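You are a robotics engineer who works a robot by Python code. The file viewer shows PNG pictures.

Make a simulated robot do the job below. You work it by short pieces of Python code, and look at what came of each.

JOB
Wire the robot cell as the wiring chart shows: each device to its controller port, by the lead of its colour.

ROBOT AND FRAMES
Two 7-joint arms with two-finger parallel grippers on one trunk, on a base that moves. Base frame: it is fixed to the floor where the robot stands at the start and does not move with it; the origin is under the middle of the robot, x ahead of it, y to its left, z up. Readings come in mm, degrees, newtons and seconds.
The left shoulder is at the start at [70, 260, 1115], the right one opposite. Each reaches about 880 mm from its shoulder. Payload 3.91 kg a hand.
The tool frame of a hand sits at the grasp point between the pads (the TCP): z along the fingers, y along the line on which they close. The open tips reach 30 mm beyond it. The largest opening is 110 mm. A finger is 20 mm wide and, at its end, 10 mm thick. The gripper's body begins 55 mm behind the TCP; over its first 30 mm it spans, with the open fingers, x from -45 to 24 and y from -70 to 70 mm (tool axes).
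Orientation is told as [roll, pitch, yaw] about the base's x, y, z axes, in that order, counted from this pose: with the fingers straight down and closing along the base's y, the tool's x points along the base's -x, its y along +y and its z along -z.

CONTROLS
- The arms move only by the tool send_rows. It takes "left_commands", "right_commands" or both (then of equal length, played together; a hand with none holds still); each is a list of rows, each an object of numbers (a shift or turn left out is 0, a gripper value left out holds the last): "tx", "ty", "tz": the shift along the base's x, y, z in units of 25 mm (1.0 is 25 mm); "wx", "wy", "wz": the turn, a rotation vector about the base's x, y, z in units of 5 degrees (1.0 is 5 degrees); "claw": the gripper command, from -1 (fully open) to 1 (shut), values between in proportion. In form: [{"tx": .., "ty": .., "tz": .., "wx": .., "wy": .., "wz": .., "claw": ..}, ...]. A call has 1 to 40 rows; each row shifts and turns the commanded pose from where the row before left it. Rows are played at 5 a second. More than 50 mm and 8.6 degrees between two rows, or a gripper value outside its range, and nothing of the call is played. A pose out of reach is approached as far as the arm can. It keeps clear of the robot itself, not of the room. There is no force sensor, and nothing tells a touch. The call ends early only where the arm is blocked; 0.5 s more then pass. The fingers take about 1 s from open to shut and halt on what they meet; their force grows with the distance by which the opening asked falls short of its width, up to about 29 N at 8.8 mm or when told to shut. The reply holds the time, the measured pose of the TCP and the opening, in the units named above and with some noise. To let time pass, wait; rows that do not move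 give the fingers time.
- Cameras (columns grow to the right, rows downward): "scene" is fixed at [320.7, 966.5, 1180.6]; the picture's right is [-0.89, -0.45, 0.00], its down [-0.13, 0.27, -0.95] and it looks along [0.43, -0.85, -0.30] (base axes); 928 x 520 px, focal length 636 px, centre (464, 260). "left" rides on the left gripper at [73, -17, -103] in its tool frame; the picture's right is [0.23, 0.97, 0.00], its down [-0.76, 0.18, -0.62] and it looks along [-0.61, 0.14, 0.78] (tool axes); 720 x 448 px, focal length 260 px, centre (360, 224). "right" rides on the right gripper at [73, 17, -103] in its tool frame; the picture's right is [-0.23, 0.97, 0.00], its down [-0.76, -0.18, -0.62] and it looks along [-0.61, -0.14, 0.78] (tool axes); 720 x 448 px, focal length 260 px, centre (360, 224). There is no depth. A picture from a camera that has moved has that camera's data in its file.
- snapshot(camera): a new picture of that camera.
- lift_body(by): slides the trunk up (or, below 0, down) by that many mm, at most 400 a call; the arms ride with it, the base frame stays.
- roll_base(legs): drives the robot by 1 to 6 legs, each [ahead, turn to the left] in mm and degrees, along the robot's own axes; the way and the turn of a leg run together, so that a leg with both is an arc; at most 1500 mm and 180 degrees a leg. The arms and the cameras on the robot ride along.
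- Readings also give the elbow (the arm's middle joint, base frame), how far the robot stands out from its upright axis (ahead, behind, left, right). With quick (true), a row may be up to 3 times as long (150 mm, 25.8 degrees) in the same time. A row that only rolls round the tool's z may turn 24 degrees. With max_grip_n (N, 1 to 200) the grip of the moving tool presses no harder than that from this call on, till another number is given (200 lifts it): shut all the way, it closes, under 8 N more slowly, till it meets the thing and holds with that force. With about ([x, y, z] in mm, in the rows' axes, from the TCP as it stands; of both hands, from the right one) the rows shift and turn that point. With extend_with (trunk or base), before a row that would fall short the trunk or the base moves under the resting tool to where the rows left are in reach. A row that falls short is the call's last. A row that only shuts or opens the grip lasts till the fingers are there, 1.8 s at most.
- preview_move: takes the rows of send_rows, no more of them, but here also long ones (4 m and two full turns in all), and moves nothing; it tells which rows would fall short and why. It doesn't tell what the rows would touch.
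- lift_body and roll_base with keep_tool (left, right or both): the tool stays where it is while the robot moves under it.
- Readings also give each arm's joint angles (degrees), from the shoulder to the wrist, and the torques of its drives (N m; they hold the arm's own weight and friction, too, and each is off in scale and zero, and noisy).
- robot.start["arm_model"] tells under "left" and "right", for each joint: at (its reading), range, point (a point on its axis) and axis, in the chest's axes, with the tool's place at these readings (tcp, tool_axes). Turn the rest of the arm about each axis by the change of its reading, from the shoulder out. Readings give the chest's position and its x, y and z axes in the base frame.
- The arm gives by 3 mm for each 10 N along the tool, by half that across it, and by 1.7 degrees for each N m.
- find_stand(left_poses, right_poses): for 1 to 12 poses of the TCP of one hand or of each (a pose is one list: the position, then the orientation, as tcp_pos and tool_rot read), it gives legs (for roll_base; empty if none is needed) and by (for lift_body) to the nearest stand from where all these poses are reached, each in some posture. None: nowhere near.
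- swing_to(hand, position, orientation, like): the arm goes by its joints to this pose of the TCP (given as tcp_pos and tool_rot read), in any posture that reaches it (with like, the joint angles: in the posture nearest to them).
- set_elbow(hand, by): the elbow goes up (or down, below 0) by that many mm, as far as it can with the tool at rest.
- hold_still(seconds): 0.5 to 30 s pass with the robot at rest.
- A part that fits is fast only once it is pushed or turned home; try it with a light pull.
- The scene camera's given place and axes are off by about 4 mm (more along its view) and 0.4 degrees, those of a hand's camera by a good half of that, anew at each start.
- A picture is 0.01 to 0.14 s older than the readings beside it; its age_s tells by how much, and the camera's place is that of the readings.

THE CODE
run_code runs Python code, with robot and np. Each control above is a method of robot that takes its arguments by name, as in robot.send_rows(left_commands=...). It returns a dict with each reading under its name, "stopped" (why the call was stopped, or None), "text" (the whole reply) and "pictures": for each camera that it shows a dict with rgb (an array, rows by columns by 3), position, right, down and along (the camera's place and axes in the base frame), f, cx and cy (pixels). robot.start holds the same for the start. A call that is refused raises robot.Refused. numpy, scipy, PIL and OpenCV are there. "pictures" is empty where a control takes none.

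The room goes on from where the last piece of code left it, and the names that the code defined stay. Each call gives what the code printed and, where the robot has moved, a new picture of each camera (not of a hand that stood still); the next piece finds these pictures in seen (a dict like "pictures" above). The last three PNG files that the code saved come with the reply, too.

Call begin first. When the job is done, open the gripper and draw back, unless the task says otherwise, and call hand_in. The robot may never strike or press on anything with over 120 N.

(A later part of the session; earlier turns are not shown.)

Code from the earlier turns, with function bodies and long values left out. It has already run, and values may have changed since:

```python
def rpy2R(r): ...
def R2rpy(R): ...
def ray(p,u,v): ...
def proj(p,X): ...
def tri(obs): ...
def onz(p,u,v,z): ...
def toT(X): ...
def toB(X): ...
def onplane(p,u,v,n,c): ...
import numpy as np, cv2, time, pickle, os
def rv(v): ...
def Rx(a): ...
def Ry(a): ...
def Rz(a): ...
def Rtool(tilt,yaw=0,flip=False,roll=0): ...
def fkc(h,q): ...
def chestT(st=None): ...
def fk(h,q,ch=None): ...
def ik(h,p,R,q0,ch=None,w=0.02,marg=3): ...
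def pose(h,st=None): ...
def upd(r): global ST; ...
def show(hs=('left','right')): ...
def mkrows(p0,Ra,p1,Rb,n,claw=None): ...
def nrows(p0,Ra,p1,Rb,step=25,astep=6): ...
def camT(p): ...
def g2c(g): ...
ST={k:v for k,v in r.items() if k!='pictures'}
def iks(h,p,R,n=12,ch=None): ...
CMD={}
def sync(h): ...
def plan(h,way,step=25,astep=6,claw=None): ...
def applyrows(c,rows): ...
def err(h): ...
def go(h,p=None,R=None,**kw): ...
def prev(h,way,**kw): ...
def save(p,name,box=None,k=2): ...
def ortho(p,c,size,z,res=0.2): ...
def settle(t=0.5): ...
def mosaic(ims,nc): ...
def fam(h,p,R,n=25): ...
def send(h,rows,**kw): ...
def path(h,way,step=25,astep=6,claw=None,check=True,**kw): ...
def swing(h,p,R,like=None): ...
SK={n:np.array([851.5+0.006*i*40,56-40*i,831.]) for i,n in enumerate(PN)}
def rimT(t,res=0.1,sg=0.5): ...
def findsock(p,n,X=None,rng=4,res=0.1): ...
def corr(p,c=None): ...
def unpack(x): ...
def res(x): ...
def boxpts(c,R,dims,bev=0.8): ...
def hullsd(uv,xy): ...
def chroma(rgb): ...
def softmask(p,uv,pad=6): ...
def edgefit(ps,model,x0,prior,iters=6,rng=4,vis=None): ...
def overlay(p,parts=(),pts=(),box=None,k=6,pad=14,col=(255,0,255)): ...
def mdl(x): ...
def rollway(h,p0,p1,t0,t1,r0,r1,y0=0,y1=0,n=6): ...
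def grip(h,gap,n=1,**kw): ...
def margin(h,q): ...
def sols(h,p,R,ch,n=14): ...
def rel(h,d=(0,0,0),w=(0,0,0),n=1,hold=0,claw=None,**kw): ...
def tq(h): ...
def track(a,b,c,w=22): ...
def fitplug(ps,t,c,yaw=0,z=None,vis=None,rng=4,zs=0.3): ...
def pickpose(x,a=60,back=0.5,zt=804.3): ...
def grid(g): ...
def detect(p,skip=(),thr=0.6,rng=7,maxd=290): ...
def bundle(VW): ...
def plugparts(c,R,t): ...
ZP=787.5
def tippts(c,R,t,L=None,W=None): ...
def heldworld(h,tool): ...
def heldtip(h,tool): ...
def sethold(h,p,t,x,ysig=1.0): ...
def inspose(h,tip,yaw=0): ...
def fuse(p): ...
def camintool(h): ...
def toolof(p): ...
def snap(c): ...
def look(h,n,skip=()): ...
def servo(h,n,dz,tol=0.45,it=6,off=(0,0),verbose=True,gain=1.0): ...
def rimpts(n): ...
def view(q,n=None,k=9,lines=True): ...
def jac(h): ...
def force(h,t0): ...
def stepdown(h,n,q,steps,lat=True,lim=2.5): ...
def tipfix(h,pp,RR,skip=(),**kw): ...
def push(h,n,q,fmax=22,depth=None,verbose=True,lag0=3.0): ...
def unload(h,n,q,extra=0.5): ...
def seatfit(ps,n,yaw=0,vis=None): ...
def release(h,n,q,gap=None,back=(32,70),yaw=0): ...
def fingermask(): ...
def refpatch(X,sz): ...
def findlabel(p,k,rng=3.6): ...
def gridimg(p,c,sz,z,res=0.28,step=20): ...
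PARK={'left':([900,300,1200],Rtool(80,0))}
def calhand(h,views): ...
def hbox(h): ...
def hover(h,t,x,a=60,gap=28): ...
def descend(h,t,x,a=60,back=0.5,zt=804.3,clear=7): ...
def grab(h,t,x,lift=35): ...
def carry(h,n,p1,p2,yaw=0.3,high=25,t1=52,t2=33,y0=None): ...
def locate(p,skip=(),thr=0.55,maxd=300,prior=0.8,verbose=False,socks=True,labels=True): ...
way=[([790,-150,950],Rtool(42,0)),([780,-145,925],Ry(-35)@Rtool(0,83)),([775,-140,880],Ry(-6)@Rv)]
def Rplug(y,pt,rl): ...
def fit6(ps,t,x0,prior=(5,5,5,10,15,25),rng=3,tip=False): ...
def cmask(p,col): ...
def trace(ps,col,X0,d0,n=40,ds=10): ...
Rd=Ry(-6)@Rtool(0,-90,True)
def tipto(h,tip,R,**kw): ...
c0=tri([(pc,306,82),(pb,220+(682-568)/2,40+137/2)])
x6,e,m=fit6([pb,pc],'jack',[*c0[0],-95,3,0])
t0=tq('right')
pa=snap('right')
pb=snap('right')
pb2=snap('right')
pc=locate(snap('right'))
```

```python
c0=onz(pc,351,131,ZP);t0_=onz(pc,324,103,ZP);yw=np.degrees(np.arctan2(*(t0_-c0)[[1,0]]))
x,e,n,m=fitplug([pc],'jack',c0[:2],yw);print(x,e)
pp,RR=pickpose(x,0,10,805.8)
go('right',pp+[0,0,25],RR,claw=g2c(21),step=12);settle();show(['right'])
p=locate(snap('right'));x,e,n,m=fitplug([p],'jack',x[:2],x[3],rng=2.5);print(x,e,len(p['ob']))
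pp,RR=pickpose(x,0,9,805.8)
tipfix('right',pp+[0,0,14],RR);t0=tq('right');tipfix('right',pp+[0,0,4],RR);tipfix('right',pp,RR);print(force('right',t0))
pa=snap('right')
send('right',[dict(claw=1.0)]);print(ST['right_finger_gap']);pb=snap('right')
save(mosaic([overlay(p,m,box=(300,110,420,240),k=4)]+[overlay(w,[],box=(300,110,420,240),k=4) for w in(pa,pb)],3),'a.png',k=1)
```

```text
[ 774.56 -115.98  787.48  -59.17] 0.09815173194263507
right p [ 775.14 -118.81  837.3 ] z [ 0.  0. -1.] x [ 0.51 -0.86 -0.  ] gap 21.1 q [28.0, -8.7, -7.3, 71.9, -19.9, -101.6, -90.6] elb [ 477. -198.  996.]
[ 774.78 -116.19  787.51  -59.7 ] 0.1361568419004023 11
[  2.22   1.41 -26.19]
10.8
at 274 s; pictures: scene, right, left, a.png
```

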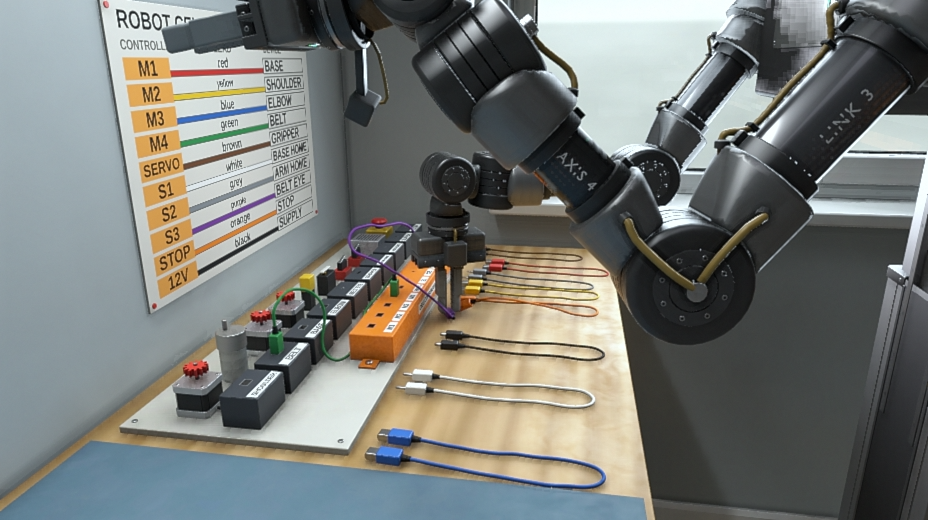

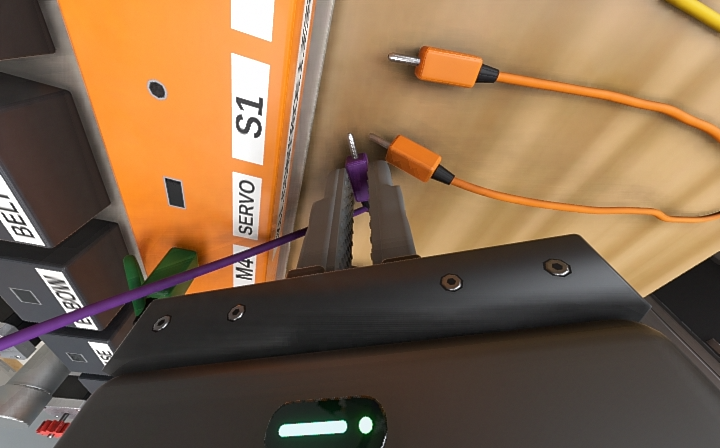

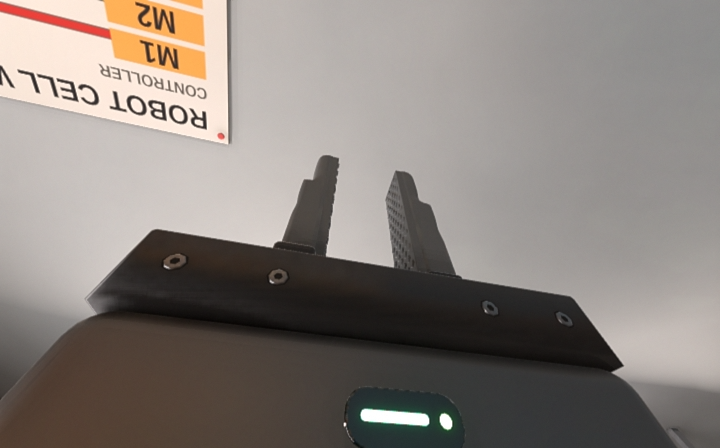

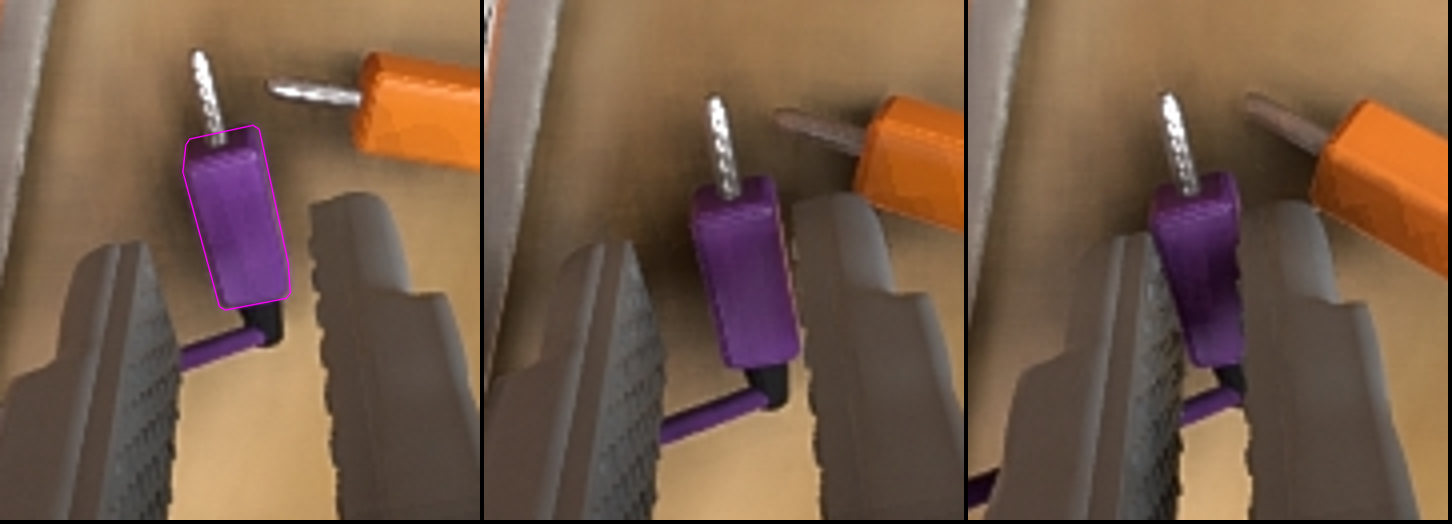

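```python
print(force('right',t0),toolof(locate(pa))[0],toolof(locate(pb))[0],pp,CMD['right'][0])
Sc=snap('scene')
rel('right',(0,0,22),n=3,hold=1);print(force('right',t0),pose('right')[0])
pc=locate(snap('right'));print(onz(pc,414,158,ZP))
for w,uv in((p,(408,135)),(pb,(414,158)),(pb,(450,67))): print(onz(locate(w),*uv,ZP))
save(Sc,'a.png',(370,230,500,340),7)
```

```text
[  5.16  -6.24 -25.74] [ 778.5  -115.4   820.89] [ 776.34 -112.85  819.55] [ 775.28 -117.05  812.14] [ 776.82 -116.99  805.97]
[-0.35  0.59  0.3 ] [ 776.95 -118.    828.8 ]
[ 748.62 -134.14  787.5 ]
[ 753.63 -142.82  787.5 ]
[ 752.19 -133.23  787.5 ]
[ 754.79 -177.38  787.5 ]
at 275 s; pictures: scene, right, left, a.png
```

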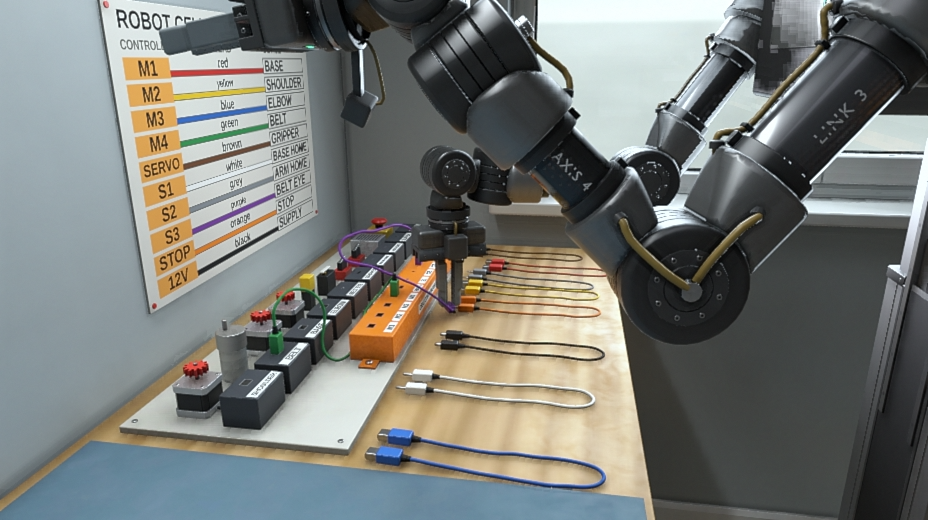

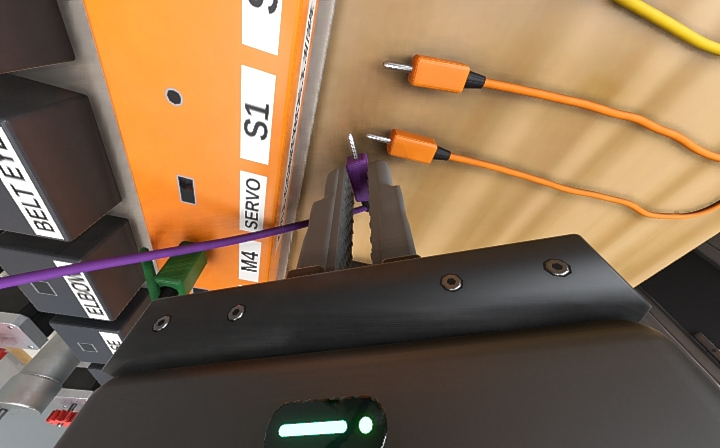

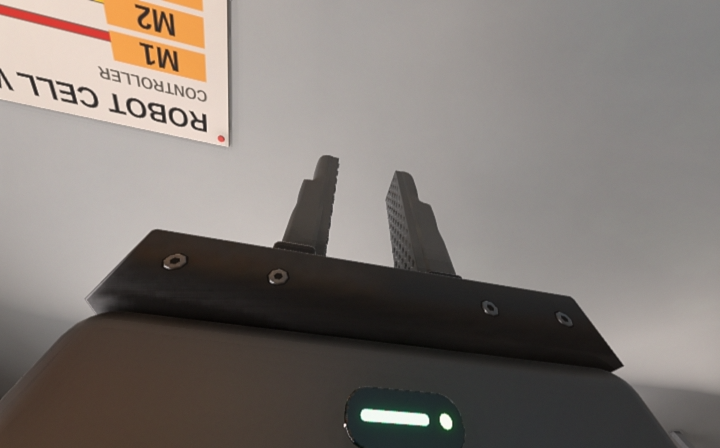

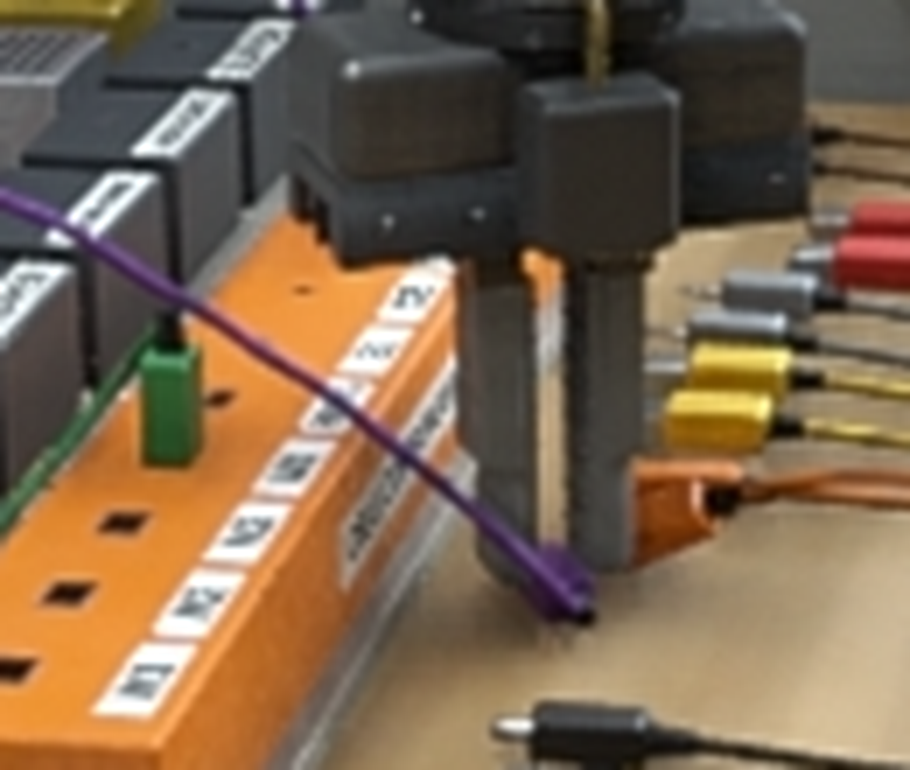

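```python
xs=np.array([742,-88,ZP,-20.])
pp,RR=pickpose(xs,0,9,805.8)
go('right',pp+[0,0,17],RR,step=10,astep=5);settle();t0=tq('right')
tipfix('right',pp+[0,0,11],RR);tipfix('right',pp+[0,0,8],RR);print(force('right',t0));pa=snap('right')
send('right',[dict(claw=g2c(16))]);print(ST['right_finger_gap'])
p=locate(snap('right'));x,e,n,m=fitplug([p],'jack',xs[:2],xs[3],rng=3);print(x,e,len(p['ob']))
save(mosaic([overlay(pa,[],box=(300,110,420,240),k=4),overlay(p,m,box=(300,110,420,240),k=4)],3),'a.png',k=1);show(['right'])
```

```text
[-0.64  1.03 -0.12]
15.8
[741.12 -86.95 787.49 -33.73] 0.2197043666176029 5
right p [745.97 -88.8  820.2 ] z [ 0.01  0.   -1.  ] x [ 0.94 -0.34  0.01] gap 15.8 q [23.8, -9.4, -11.6, 75.0, -21.2, -100.6, -124.4] elb [ 456. -192.  984.]
at 281 s; pictures: scene, right, a.png
```

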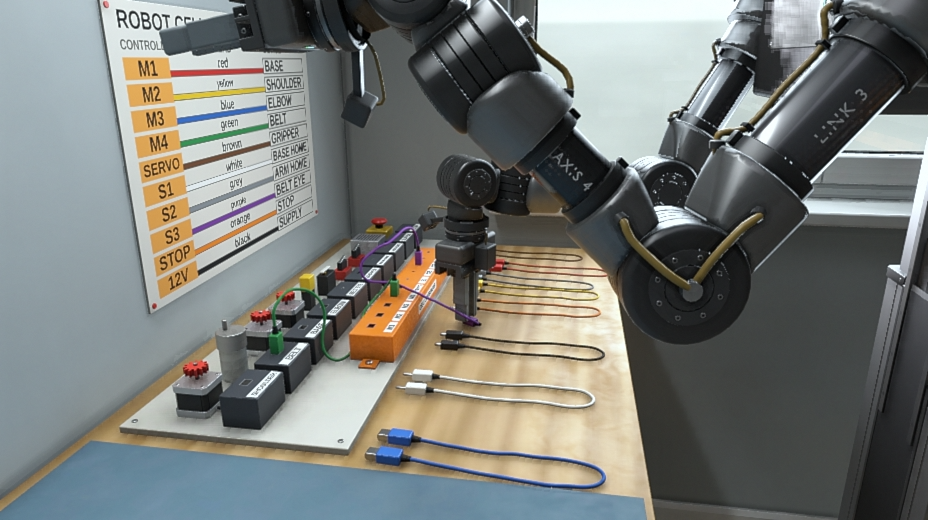

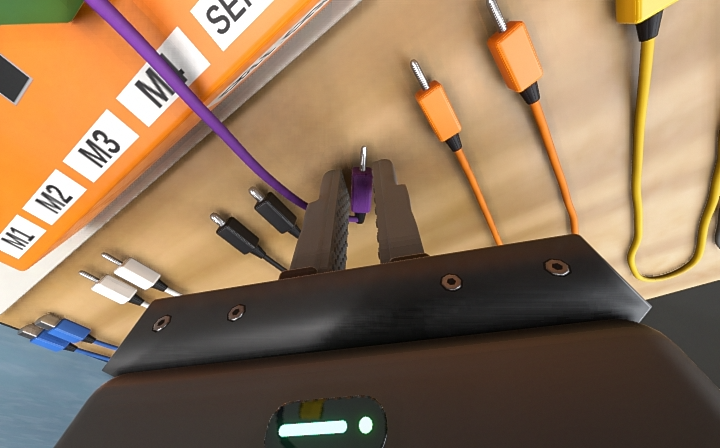

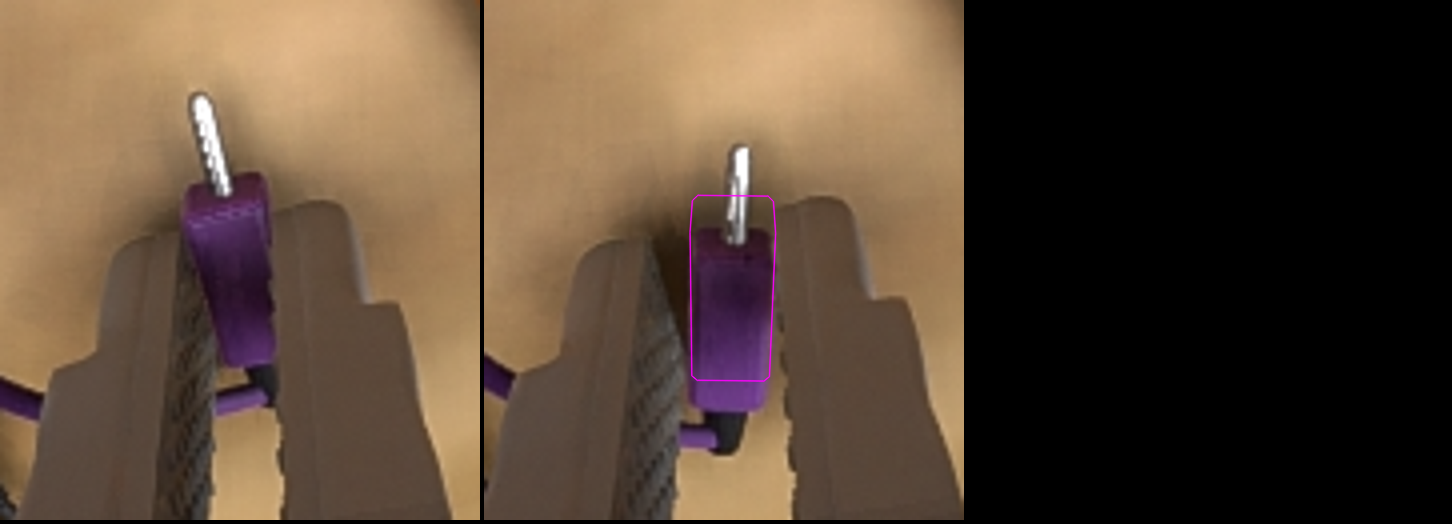

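```python
x,e,n,m=fitplug([p],'jack',x[:2]-Rz(x[3])[:2,0]*6,x[3],rng=3);print(x,e)
pp,RR=pickpose([x[0],x[1],ZP,-27],0,9,805.8)
tipfix('right',pp+[0,0,7],RR);t0=tq('right');tipfix('right',pp+[0,0,2],RR);F=force('right',t0);print(F)
send('right',[dict(claw=1.0)]);print(ST['right_finger_gap'])
xs=np.array([700,-92,ZP,-72.]);pp,RR=pickpose(xs,0,9,805.8)
rel('right',(0,0,10),n=2)
go('right',pp+[0,0,12],RR,step=10,astep=5);settle();t0=tq('right')
tipfix('right',pp+[0,0,5],RR);tipfix('right',pp+[0,0,2.3],RR);print(force('right',t0));pa=snap('right')
send('right',[dict(claw=g2c(22))]);rel('right',(0,0,45),n=5,hold=1)
p=locate(snap('right'));x,e,n,m=fitplug([p],'jack',xs[:2],xs[3],rng=5);print(x,e,len(p['ob']))
save(mosaic([overlay(pa,[],box=(280,90,440,240),k=4),overlay(p,m,box=(280,70,440,220),k=4)],2),'a.png',k=1);show(['right'])
```

```text
[736.37 -83.59 787.54 -34.66] 0.18478224000625915
[-0.67 -0.59  0.97]
10.8
[-1.4   0.87  1.08]
[699.35 -92.23 787.5  -81.22] 0.3081355903322744 10
right p [701.44 -94.78 859.9 ] z [-0.01  0.   -1.  ] x [ 0.31 -0.95 -0.  ] gap 22.0 q [18.3, -7.6, -18.9, 91.5, -2.3, -111.5, -85.7] elb [ 423. -198.  967.]
at 290 s; pictures: scene, right, a.png
```

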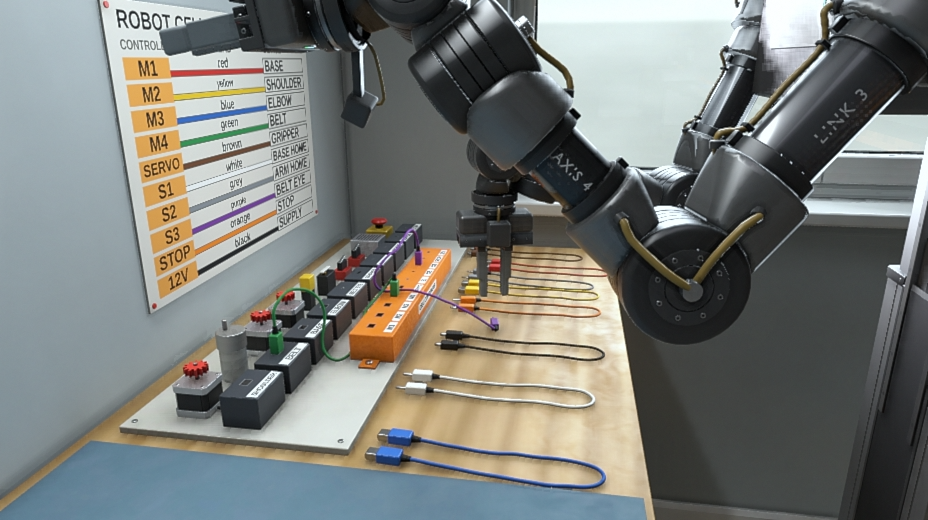

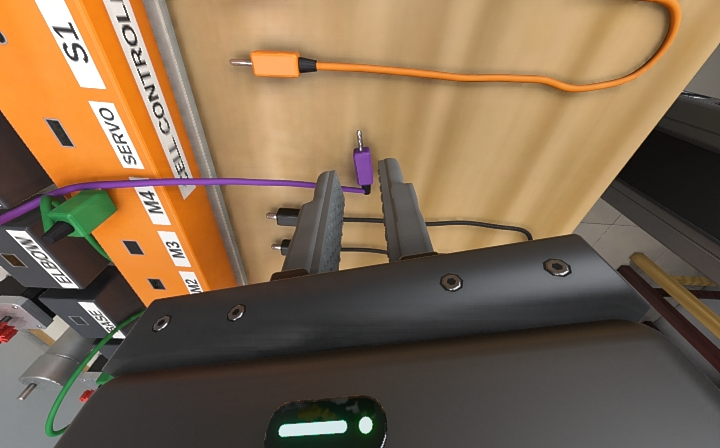

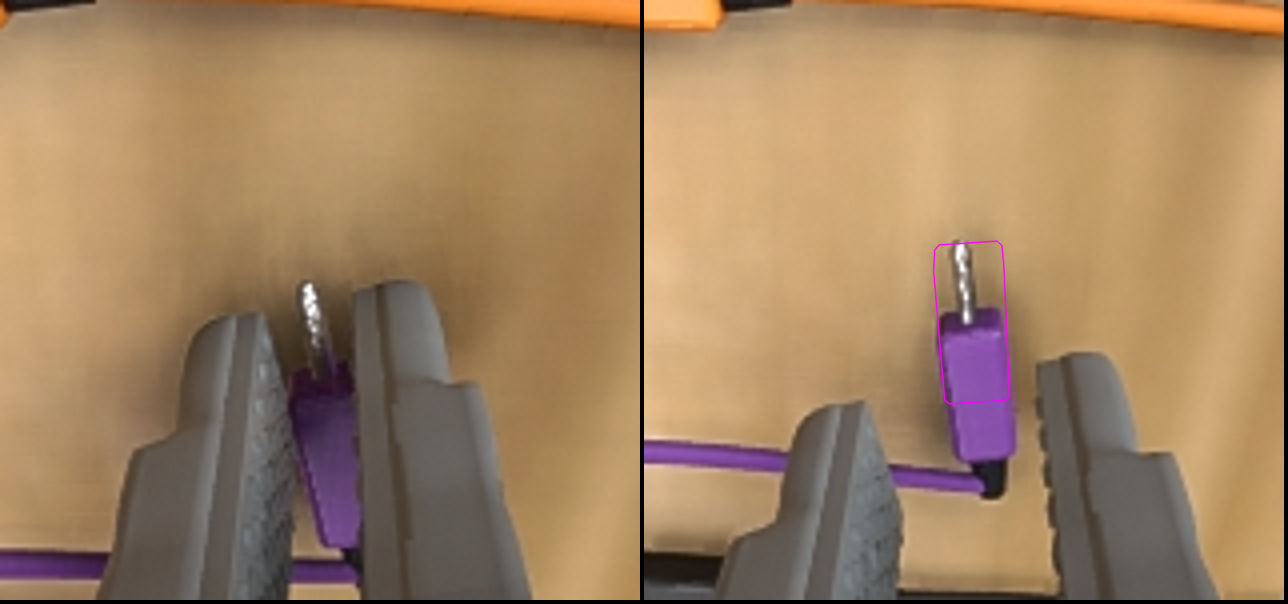

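```python
def plugpx(p,t,body,tip,**kw):
    c0=onz(p,*body,ZP);t0_=onz(p,*tip,ZP);yw=np.degrees(np.arctan2(*(t0_-c0)[[1,0]]))
    x,e,n,m=fitplug([p],t,c0[:2],yw,**kw);x,e,n,m=fitplug([p],t,x[:2],x[3],rng=2);return x,e,m
xP,e,m=plugpx(p,'jack',(363,166),(360,131));print(xP,e)
PARK['right']=([900,-280,1200],Rtool(80,0))
path('right',[([740,-120,920],Ry(-30)@Rtool(0,108)),([810,-200,1020],Rtool(55,0,False,-50)),PARK['right']],step=35,astep=9);show(['right'])
pp,RR=pickpose(xP,55)
way=[([830,200,1040],Rtool(55,-20,False,70)),([760,60,960],Rtool(50,-55,False,150)),(pp+[0,0,70],RR)]
sync('left');print(prev('left',way+[(pp,RR)],step=35,astep=9))
```

```text
[697.07 -80.38 787.52 -77.5 ] 0.11037640807045096
Traceback (most recent call last):
  File "code81", line 7, in <module>
    path('right',[([740,-120,920],Ry(-30)@Rtool(0,108)),([810,-200,1020],Rtool(55,0,False,-50)),PARK['right']],step=35,astep=9);show(['right'])
    ~~~~^^^^^^^^^^^^^^^^^^^^^^^^^^^^^^^^^^^^^^^^^^^^^^^^^^^^^^^^^^^^^^^^^^^^^^^^^^^^^^^^^^^^^^^^^^^^^^^^^^^^^^^^^^^^^^^^^^^^^^^
Refused: row 5 steps farther than a row can; nothing moved
at 290 s; pictures: scene
```

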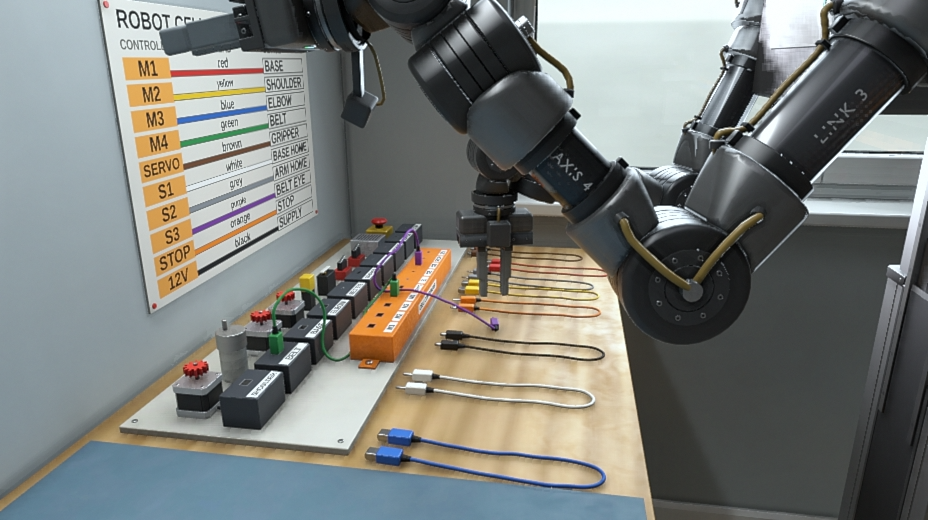

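```python
path('right',[([740,-120,920],Ry(-30)@Rtool(0,108)),([810,-200,1020],Rtool(55,0,False,-50)),PARK['right']],step=35,astep=8);show(['right'])
pp,RR=pickpose(xP,55)
way=[([830,200,1040],Rtool(55,-20,False,70)),([760,60,960],Rtool(50,-55,False,150)),(pp+[0,0,70],RR)]
sync('left');print(prev('left',way+[(pp,RR)],step=35,astep=8))
for dz in(0,-100):
    c0,C0=chestT()
    for yw in(-20,-35):
        R_=Rtool(35,yw);p_=SK['BELTEYE']+[0,0,33]-20*Rz(yw)[:,0]
        print(dz,yw,[q.round().tolist() for q in sols('left',p_,R_,(c0+[0,0,dz],C0),8)])
```

```text
right p [ 900.34 -279.87 1198.8 ] z [ 0.99  0.   -0.17] x [-0.17  0.   -0.99] gap 22.0 q [33.1, -10.9, 16.0, 111.1, -9.9, -62.9, -9.8] elb [ 505. -196. 1017.]
every row is in reach
0 -20 []
0 -35 []
-100 -20 [[49.0, -20.0, -26.0, 47.0, 1.0, -64.0, 12.0], [61.0, -12.0, -49.0, 40.0, -36.0, -53.0, 64.0], [71.0, -12.0, -75.0, 35.0, -46.0, -34.0, 93.0], [78.0, -14.0, -96.0, 34.0, -46.0, -19.0, 111.0]]
-100 -35 [[50.0, -19.0, -16.0, 46.0, -14.0, -63.0, 4.0], [64.0, -10.0, -48.0, 36.0, -43.0, -41.0, 55.0]]
at 295 s; pictures: scene, right
```

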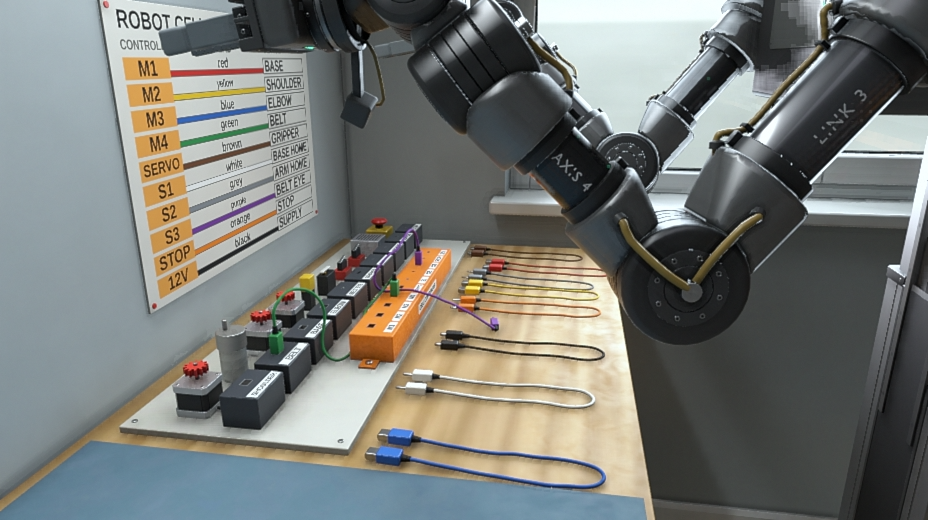

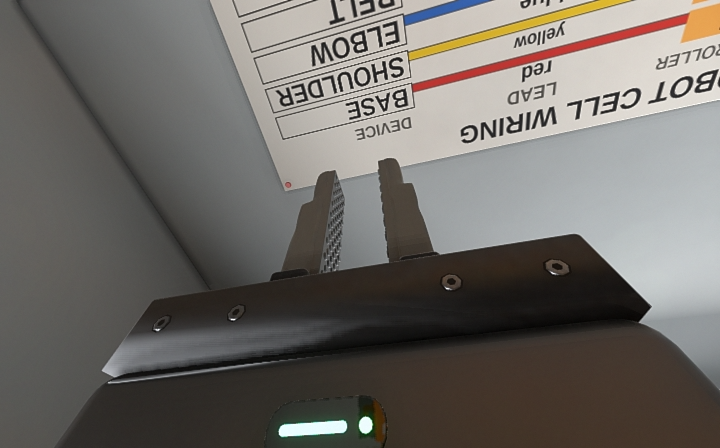

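```python
path('left',way,step=30,astep=8,claw=g2c(26));show(['left'])
x,i1=hover('left','jack',xP,a=55,gap=26);show(['left'])
save(i1,'a.png',k=1)
```

```text
left p [690.13 -59.93 877.  ] z [ 0.18 -0.8  -0.57] x [ 0.12 -0.56  0.82] gap 25.9 q [34.2, 15.8, -56.5, 87.6, -43.6, -17.6, -143.6] elb [ 497.  340. 1015.]
plug [697.44 -80.54 787.44 -77.39] 0.25 52 marks 2
left p [688.52 -62.16 830.2 ] z [ 0.18 -0.8  -0.58] x [ 0.13 -0.56  0.82] gap 25.9 q [31.3, 14.0, -57.6, 80.1, -39.3, -14.6, -150.8] elb [ 486.  329. 1005.]
at 303 s; pictures: scene, left, a.png
```

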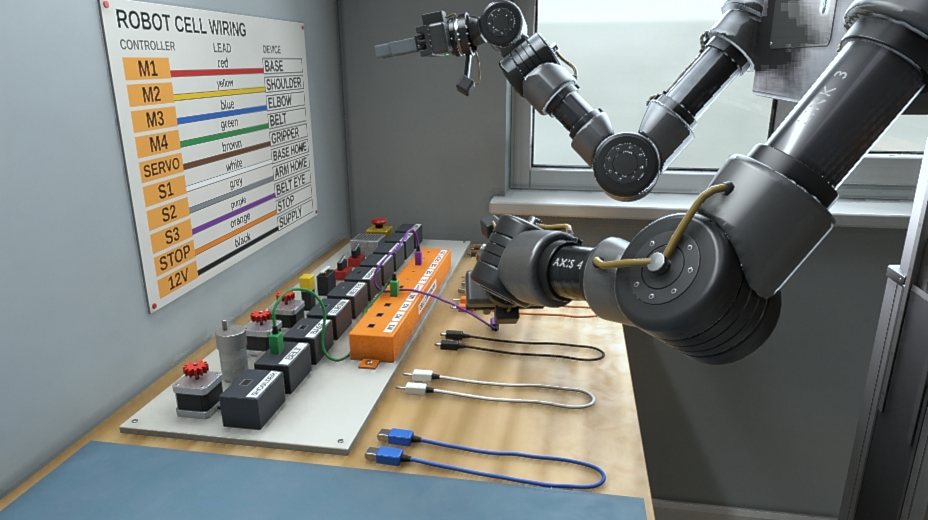

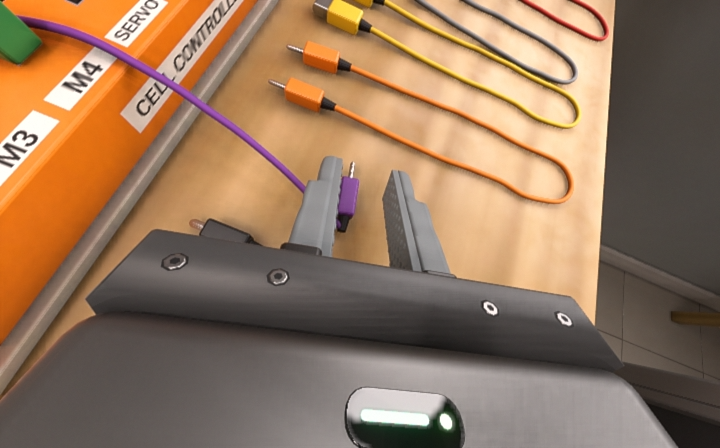

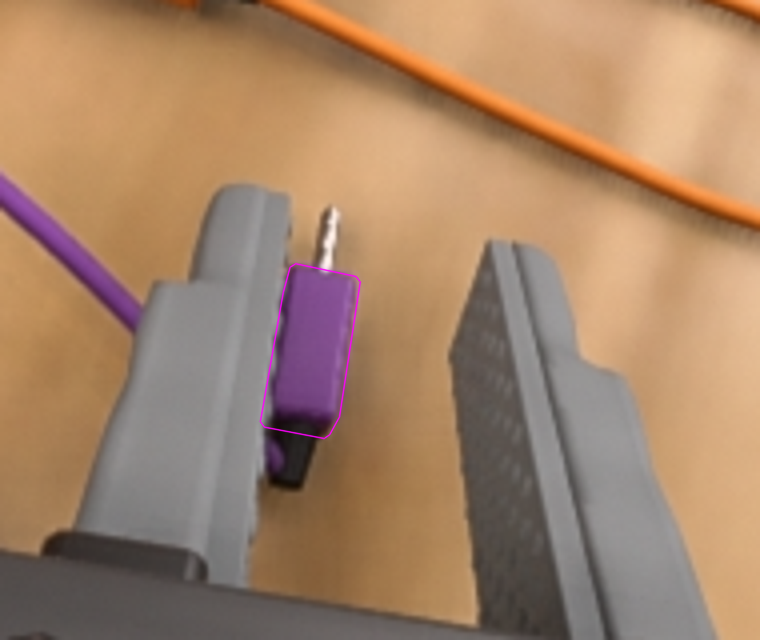

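```python
x2,i2=descend('left','jack',x,a=55,back=1.5,clear=9)
save(i2,'b.png',k=1)
ims=grab('left','jack',x2)
save(mosaic([i2]+ims,3),'b.png',k=1)
```

```text
off [-0.18 -1.75  0.35] F [-0.4  0.3 -0. ]
plug [697.61 -80.66 787.56 -75.38] 0.24
gap 10.5 hold (array([ 0.69, -0.09]), 0.24699557071966236, 32) [-4.27  0.11 26.8 ] marks 0
gap 10.5
at 308 s; pictures: scene, left, b.png
```

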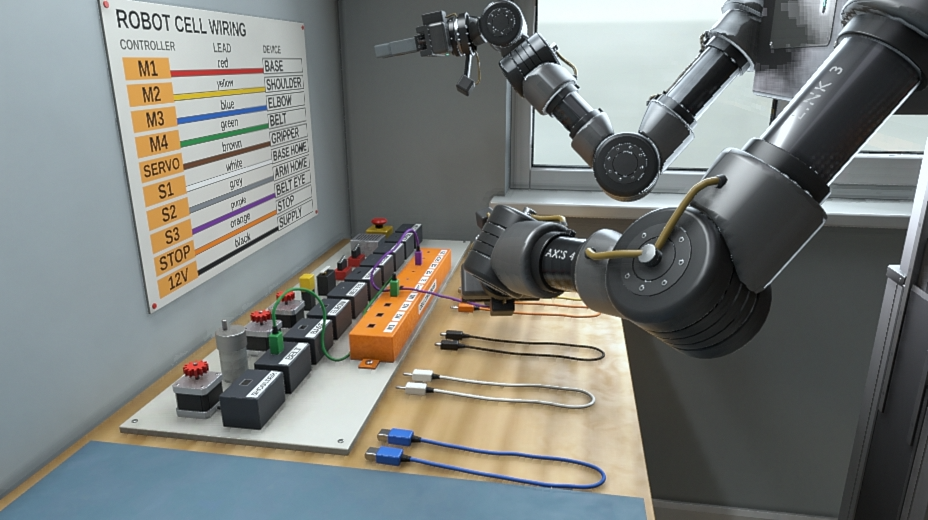

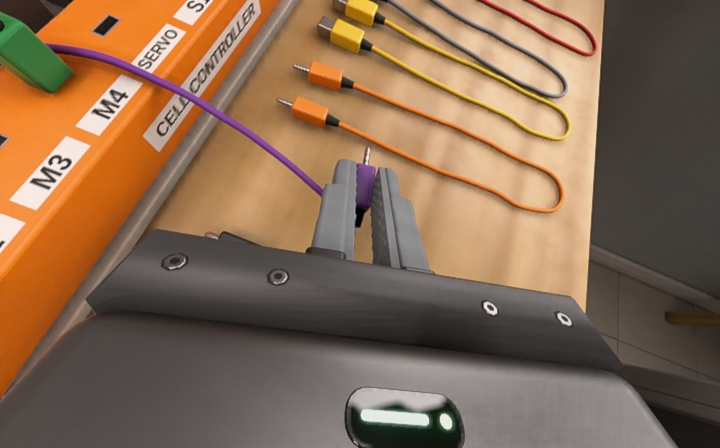

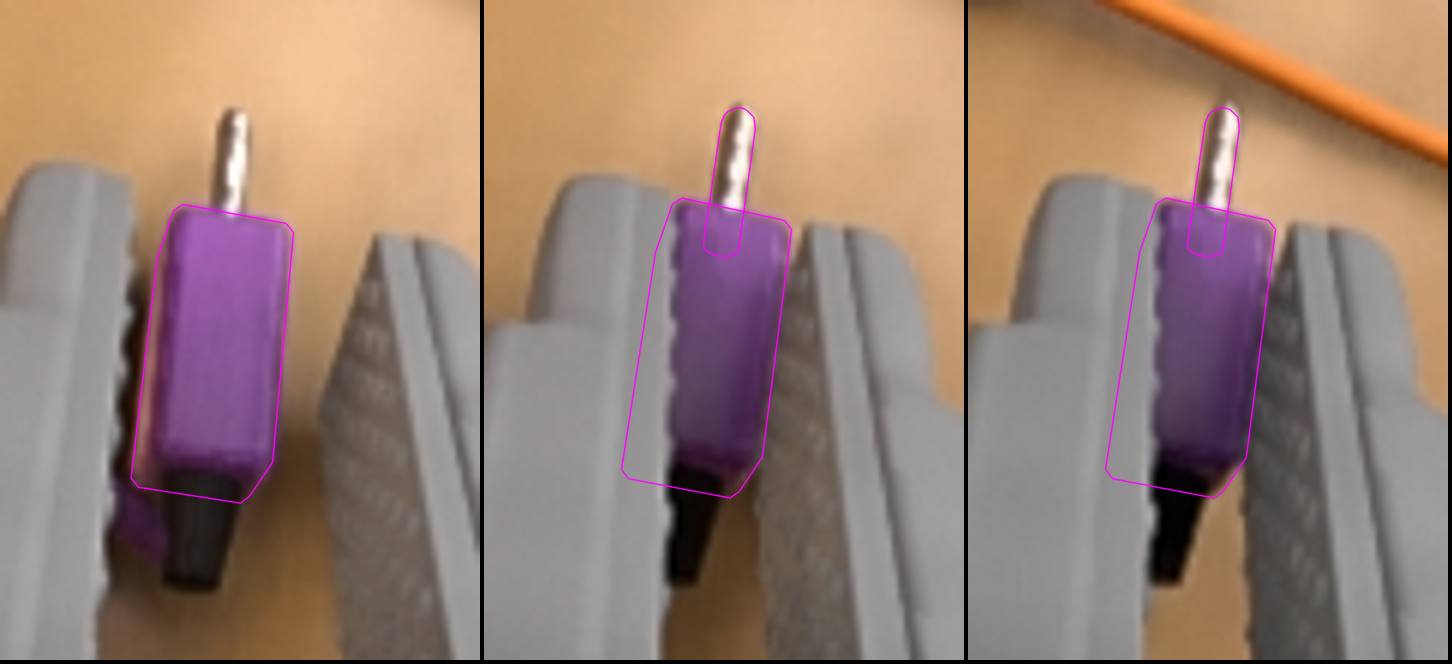

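```python
pi,Ri=carry('left','BELTEYE',[740,-50,930],[840,-50,960],yaw=-25,high=45,t1=45,t2=35)
Sa=snap('scene')
r=upd(robot.lift_body(by=-100,keep_tool='left'));show()
go('left',pi,Ri,step=15);settle();show(['left'])
q=look('left','BELTEYE');print(q['e'],len(q['ob']))
save(mosaic([w['rgb'][170:380,270:520] for w in (Sa,snap('scene'))],2),'a.png',k=3)
```

```text
left p [839.57 -48.32 960.9 ] z [ 0.52 -0.24 -0.82] x [-0.74  0.35 -0.57] gap 10.5 q [33.1, -11.9, -28.2, 79.7, -12.3, -79.0, 19.3] elb [ 497.  169. 1020.]
left p [839.51 -45.38 959.1 ] z [ 0.52 -0.24 -0.82] x [-0.74  0.35 -0.57] gap 10.5 q [33.6, -13.1, -26.9, 81.8, -11.3, -82.2, 17.2] elb [ 501.  161. 1002.]
right p [ 899.58 -278.91 1177.2 ] z [ 0.99  0.   -0.17] x [-0.17  0.   -0.99] gap 22.0 q [32.8, -10.5, 15.5, 111.0, -9.6, -62.6, -9.5] elb [ 506. -201.  996.]
left p [929.23 -80.72 922.3 ] z [ 0.52 -0.24 -0.82] x [-0.75  0.34 -0.57] gap 10.5 q [50.0, -18.6, -25.5, 42.5, -7.6, -59.5, 15.5] elb [ 564.  127. 1086.]
[ 0.63 -2.43 46.05] 12
at 319 s; pictures: scene, right, left, a.png
```

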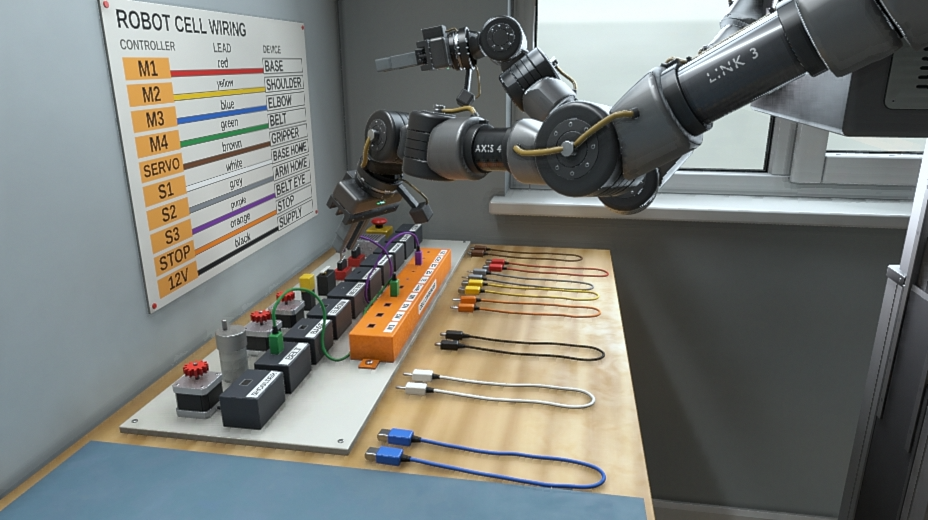

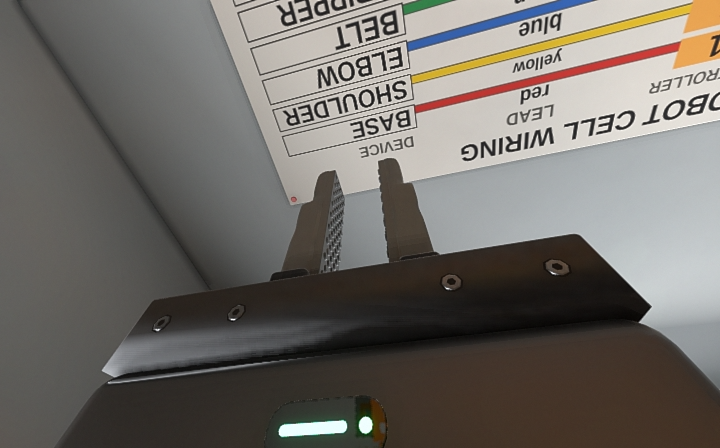

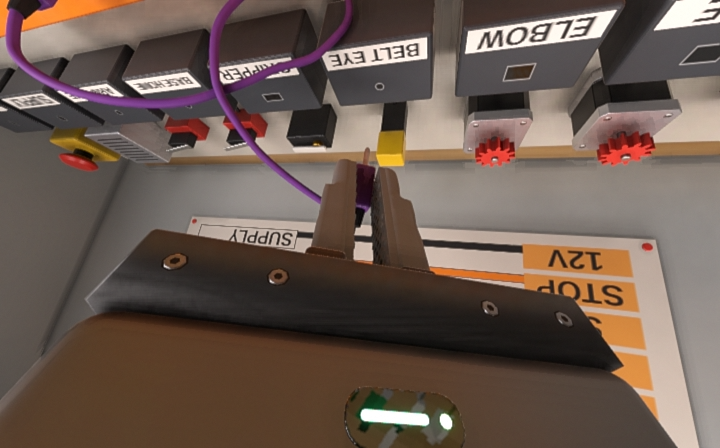

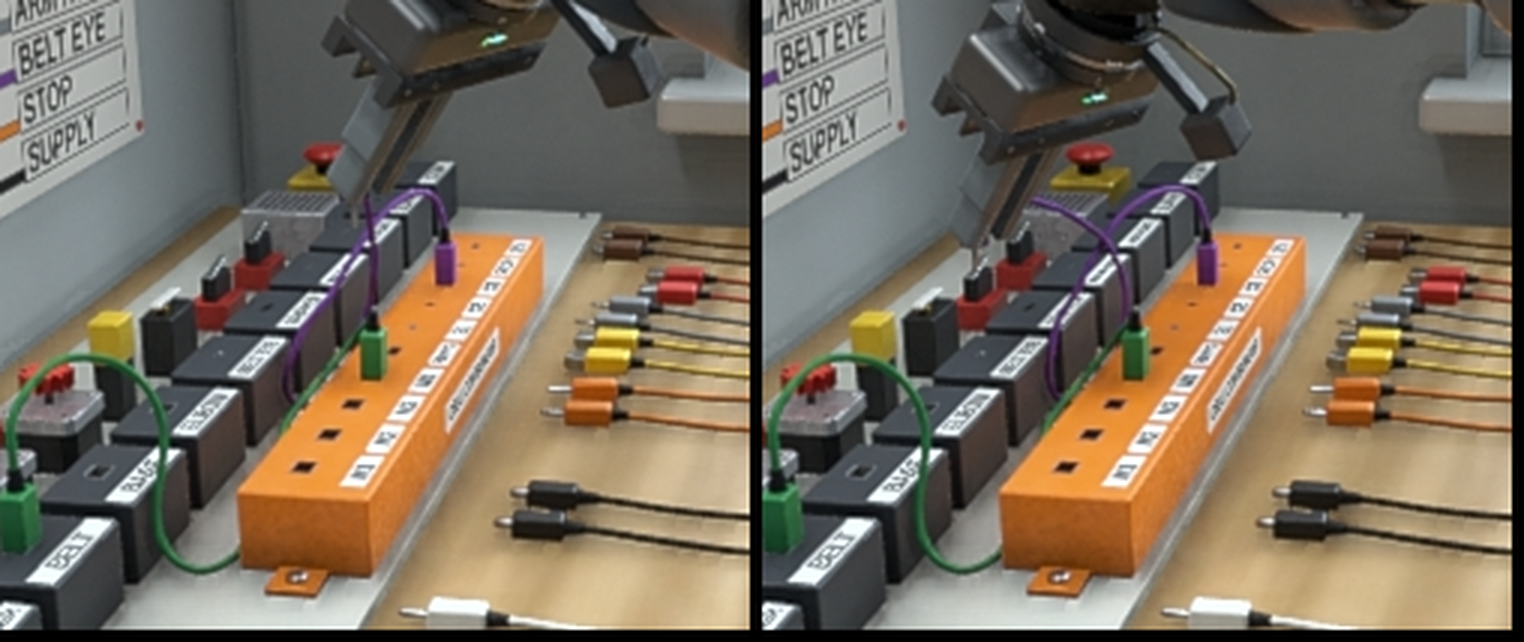

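```python
r=upd(robot.lift_body(by=-70,keep_tool='left'));print([l for l in r['text'].split('\n') if ':' not in l[:28] or 'short' in l]);show();print(chestT()[0])
sync('left');print(prev('left',[(CMD['left'][0]-[0,0,70],None)]))
q=servo('left','BELTEYE',25,tol=2,it=2);q=servo('left','BELTEYE',10,tol=1,it=3);q=servo('left','BELTEYE',4);show(['left'])
save(mosaic([view(q,'BELTEYE',9),view(q,'BELTEYE',9,False)],2),'a.png',k=1)
```

```text
['trunk travel left (down, up): [-731.0, 209.0]']
left p [928.85 -81.97 922.9 ] z [ 0.52 -0.24 -0.82] x [-0.75  0.34 -0.57] gap 10.5 q [51.7, -18.9, -22.7, 52.1, -10.5, -70.7, 16.6] elb [ 573.  128. 1027.]
right p [ 900.3  -279.65 1107.5 ] z [ 0.99  0.   -0.17] x [-0.17  0.   -0.99] gap 22.0 q [32.7, -10.5, 15.5, 111.0, -9.6, -62.5, -9.5] elb [ 504. -200.  925.]
[ 206.49   -1.13 1223.7 ]
every row is in reach
  servo [ 0.77 -2.75 47.14] 12
  servo [ 0.32 -0.23 24.31] 10
  servo [ 0.32 -0.23 24.31] 10
  servo [0.29 0.56 9.99] 11
  servo [0.28 0.55 9.99] 10
  servo [-0.23  0.5   2.89] 11
  servo [-0.01 -0.75  4.58] 10
  servo [-0.01  0.13  4.37] 11
left p [928.35 -77.74 880.2 ] z [ 0.52 -0.24 -0.82] x [-0.75  0.34 -0.57] gap 10.5 q [50.0, -18.1, -24.5, 47.9, -9.1, -64.7, 16.3] elb [ 566.  131. 1018.]
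at 324 s; pictures: scene, right, left, a.png
```

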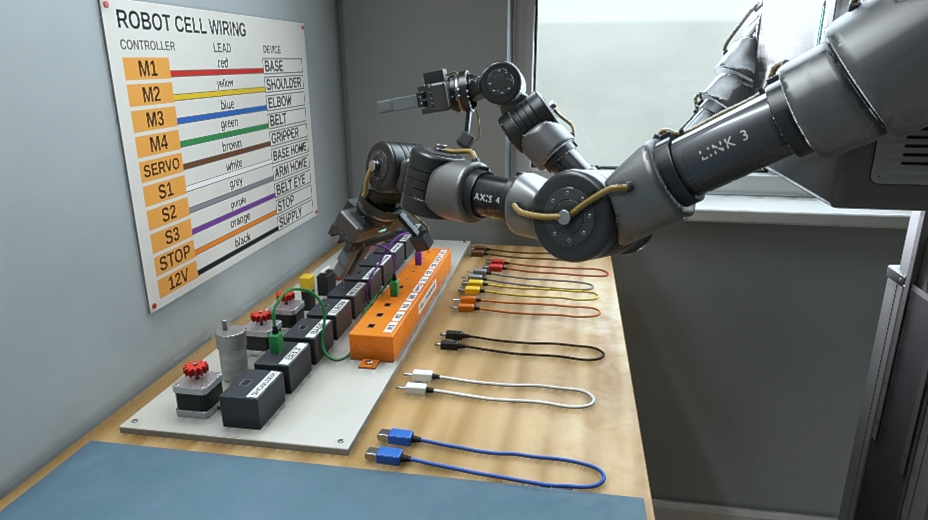

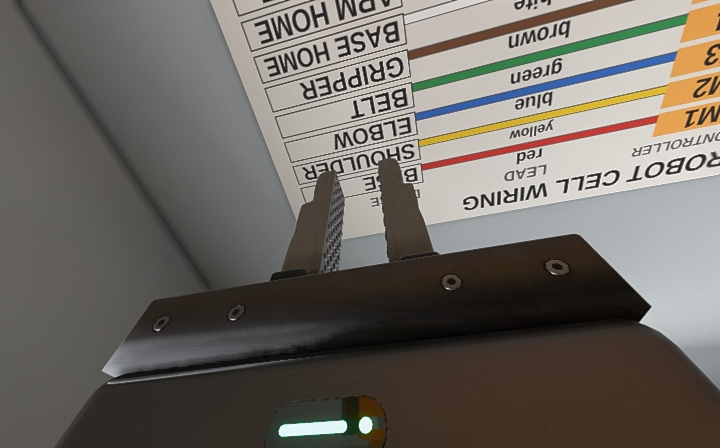

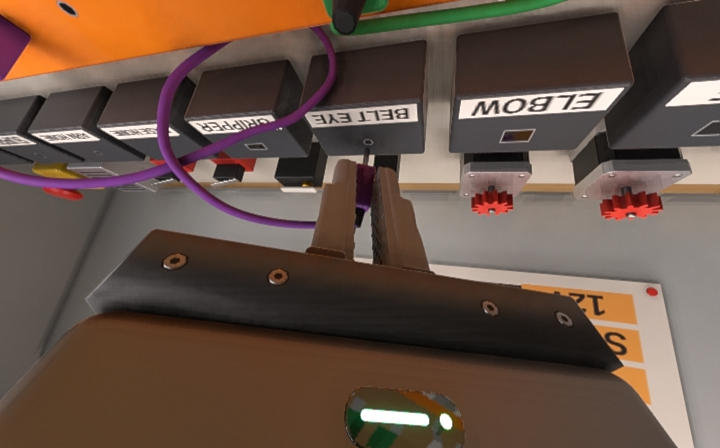

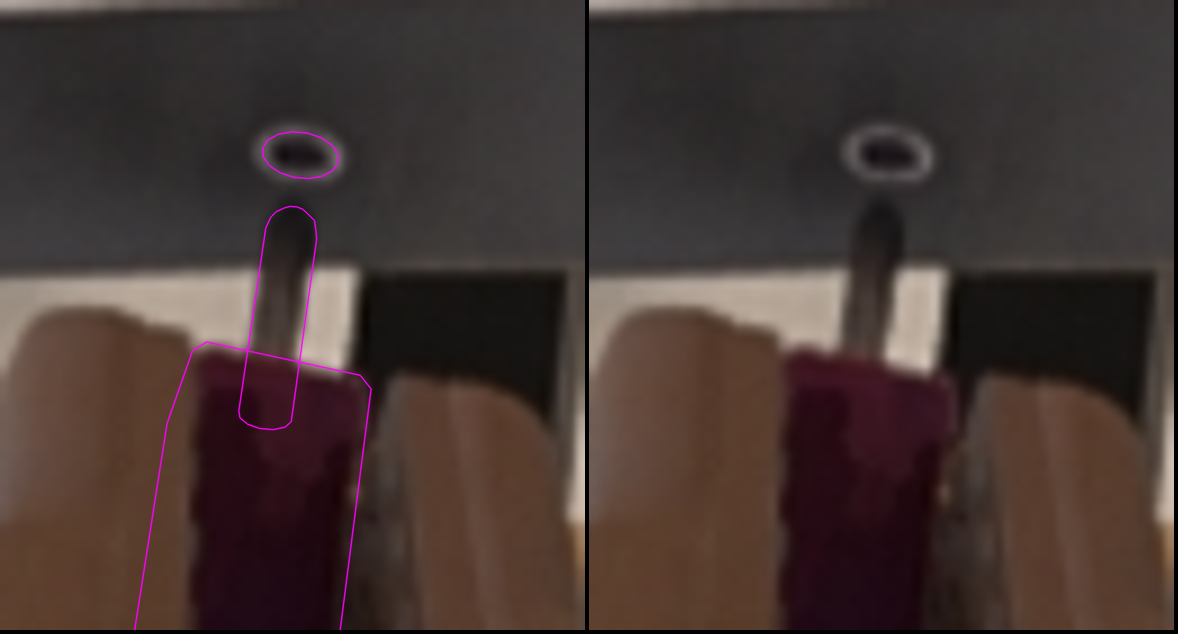

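```python
q,state=push('left','BELTEYE',q)
ims=[view(q,'BELTEYE',6,False)]
if state=='home': ims.append(release('left','BELTEYE',q,yaw=-25))
save(mosaic(ims,2),'a.png',k=1)
```

```text
tip [0.2 0.6 2.8] cmd [-0.   0.   2.9] F [ 0. -0.  0.] 11
  tip [0.5 0.5 2.2] cmd [-0.1 -0.4  1.4] F [ 2. -1. -1.] 11
  tip [-0.4 -0.   0.6] cmd [-0.5 -0.7 -0.1] F [ 1. -0. -0.] 11
  tip [-0.1  0.1 -0.9] cmd [-0.5 -0.7 -1.6] F [ 0. -0.  0.] 12
  tip [ 0.  -0.  -2.2] cmd [-0.5 -0.7 -3.1] F [-2. -0. -1.] 12
  tip [ 0.1 -0.  -3.2] cmd [-0.5 -0.7 -4.6] F [-1. -1. -3.] 12
  tip [ 0.  -0.1 -4.2] cmd [-0.5 -0.7 -6.6] F [-2. -1. -5.] 11
  tip [ 0.1 -0.  -6.3] cmd [-0.5 -0.7 -8.6] F [-3. -1. -3.] 13
  tip [ 0.  -0.  -7.6] cmd [ -0.5  -0.7 -10.6] F [-0. -3. -6.] 14
  tip [ 0.2 -0.1 -8.3] cmd [ -0.5  -0.7 -12.6] F [ 0. -3. -9.] 14
  tip [ 0.2 -0.  -9. ] cmd [ -0.5  -0.7 -14.6] F [  1.  -3. -10.] 14
  tip [ 0.2 -0.  -9.5] cmd [ -0.5  -0.7 -16.6] F [  2.  -3. -13.] 14
  tip [  0.2   0.  -13.1] cmd [ -0.5  -0.7 -18.6] F [ -0.  -2. -10.] 13
  tip [  0.2   0.  -13.8] cmd [ -0.5  -0.7 -20.6] F [  0.  -3. -13.] 13
  tip [  0.2   0.  -13.9] cmd [ -0.5  -0.7 -22.6] F [ -2.  -2. -14.] 14
home [  0.23   0.02 -13.89]
unloaded [  0.13   0.06 -13.91] [-1.1 -1.4 -2.5]
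gap under body [  0.21 -25.48   0.01] 0.1917032108137508 15
at 337 s; pictures: scene, left, a.png
```

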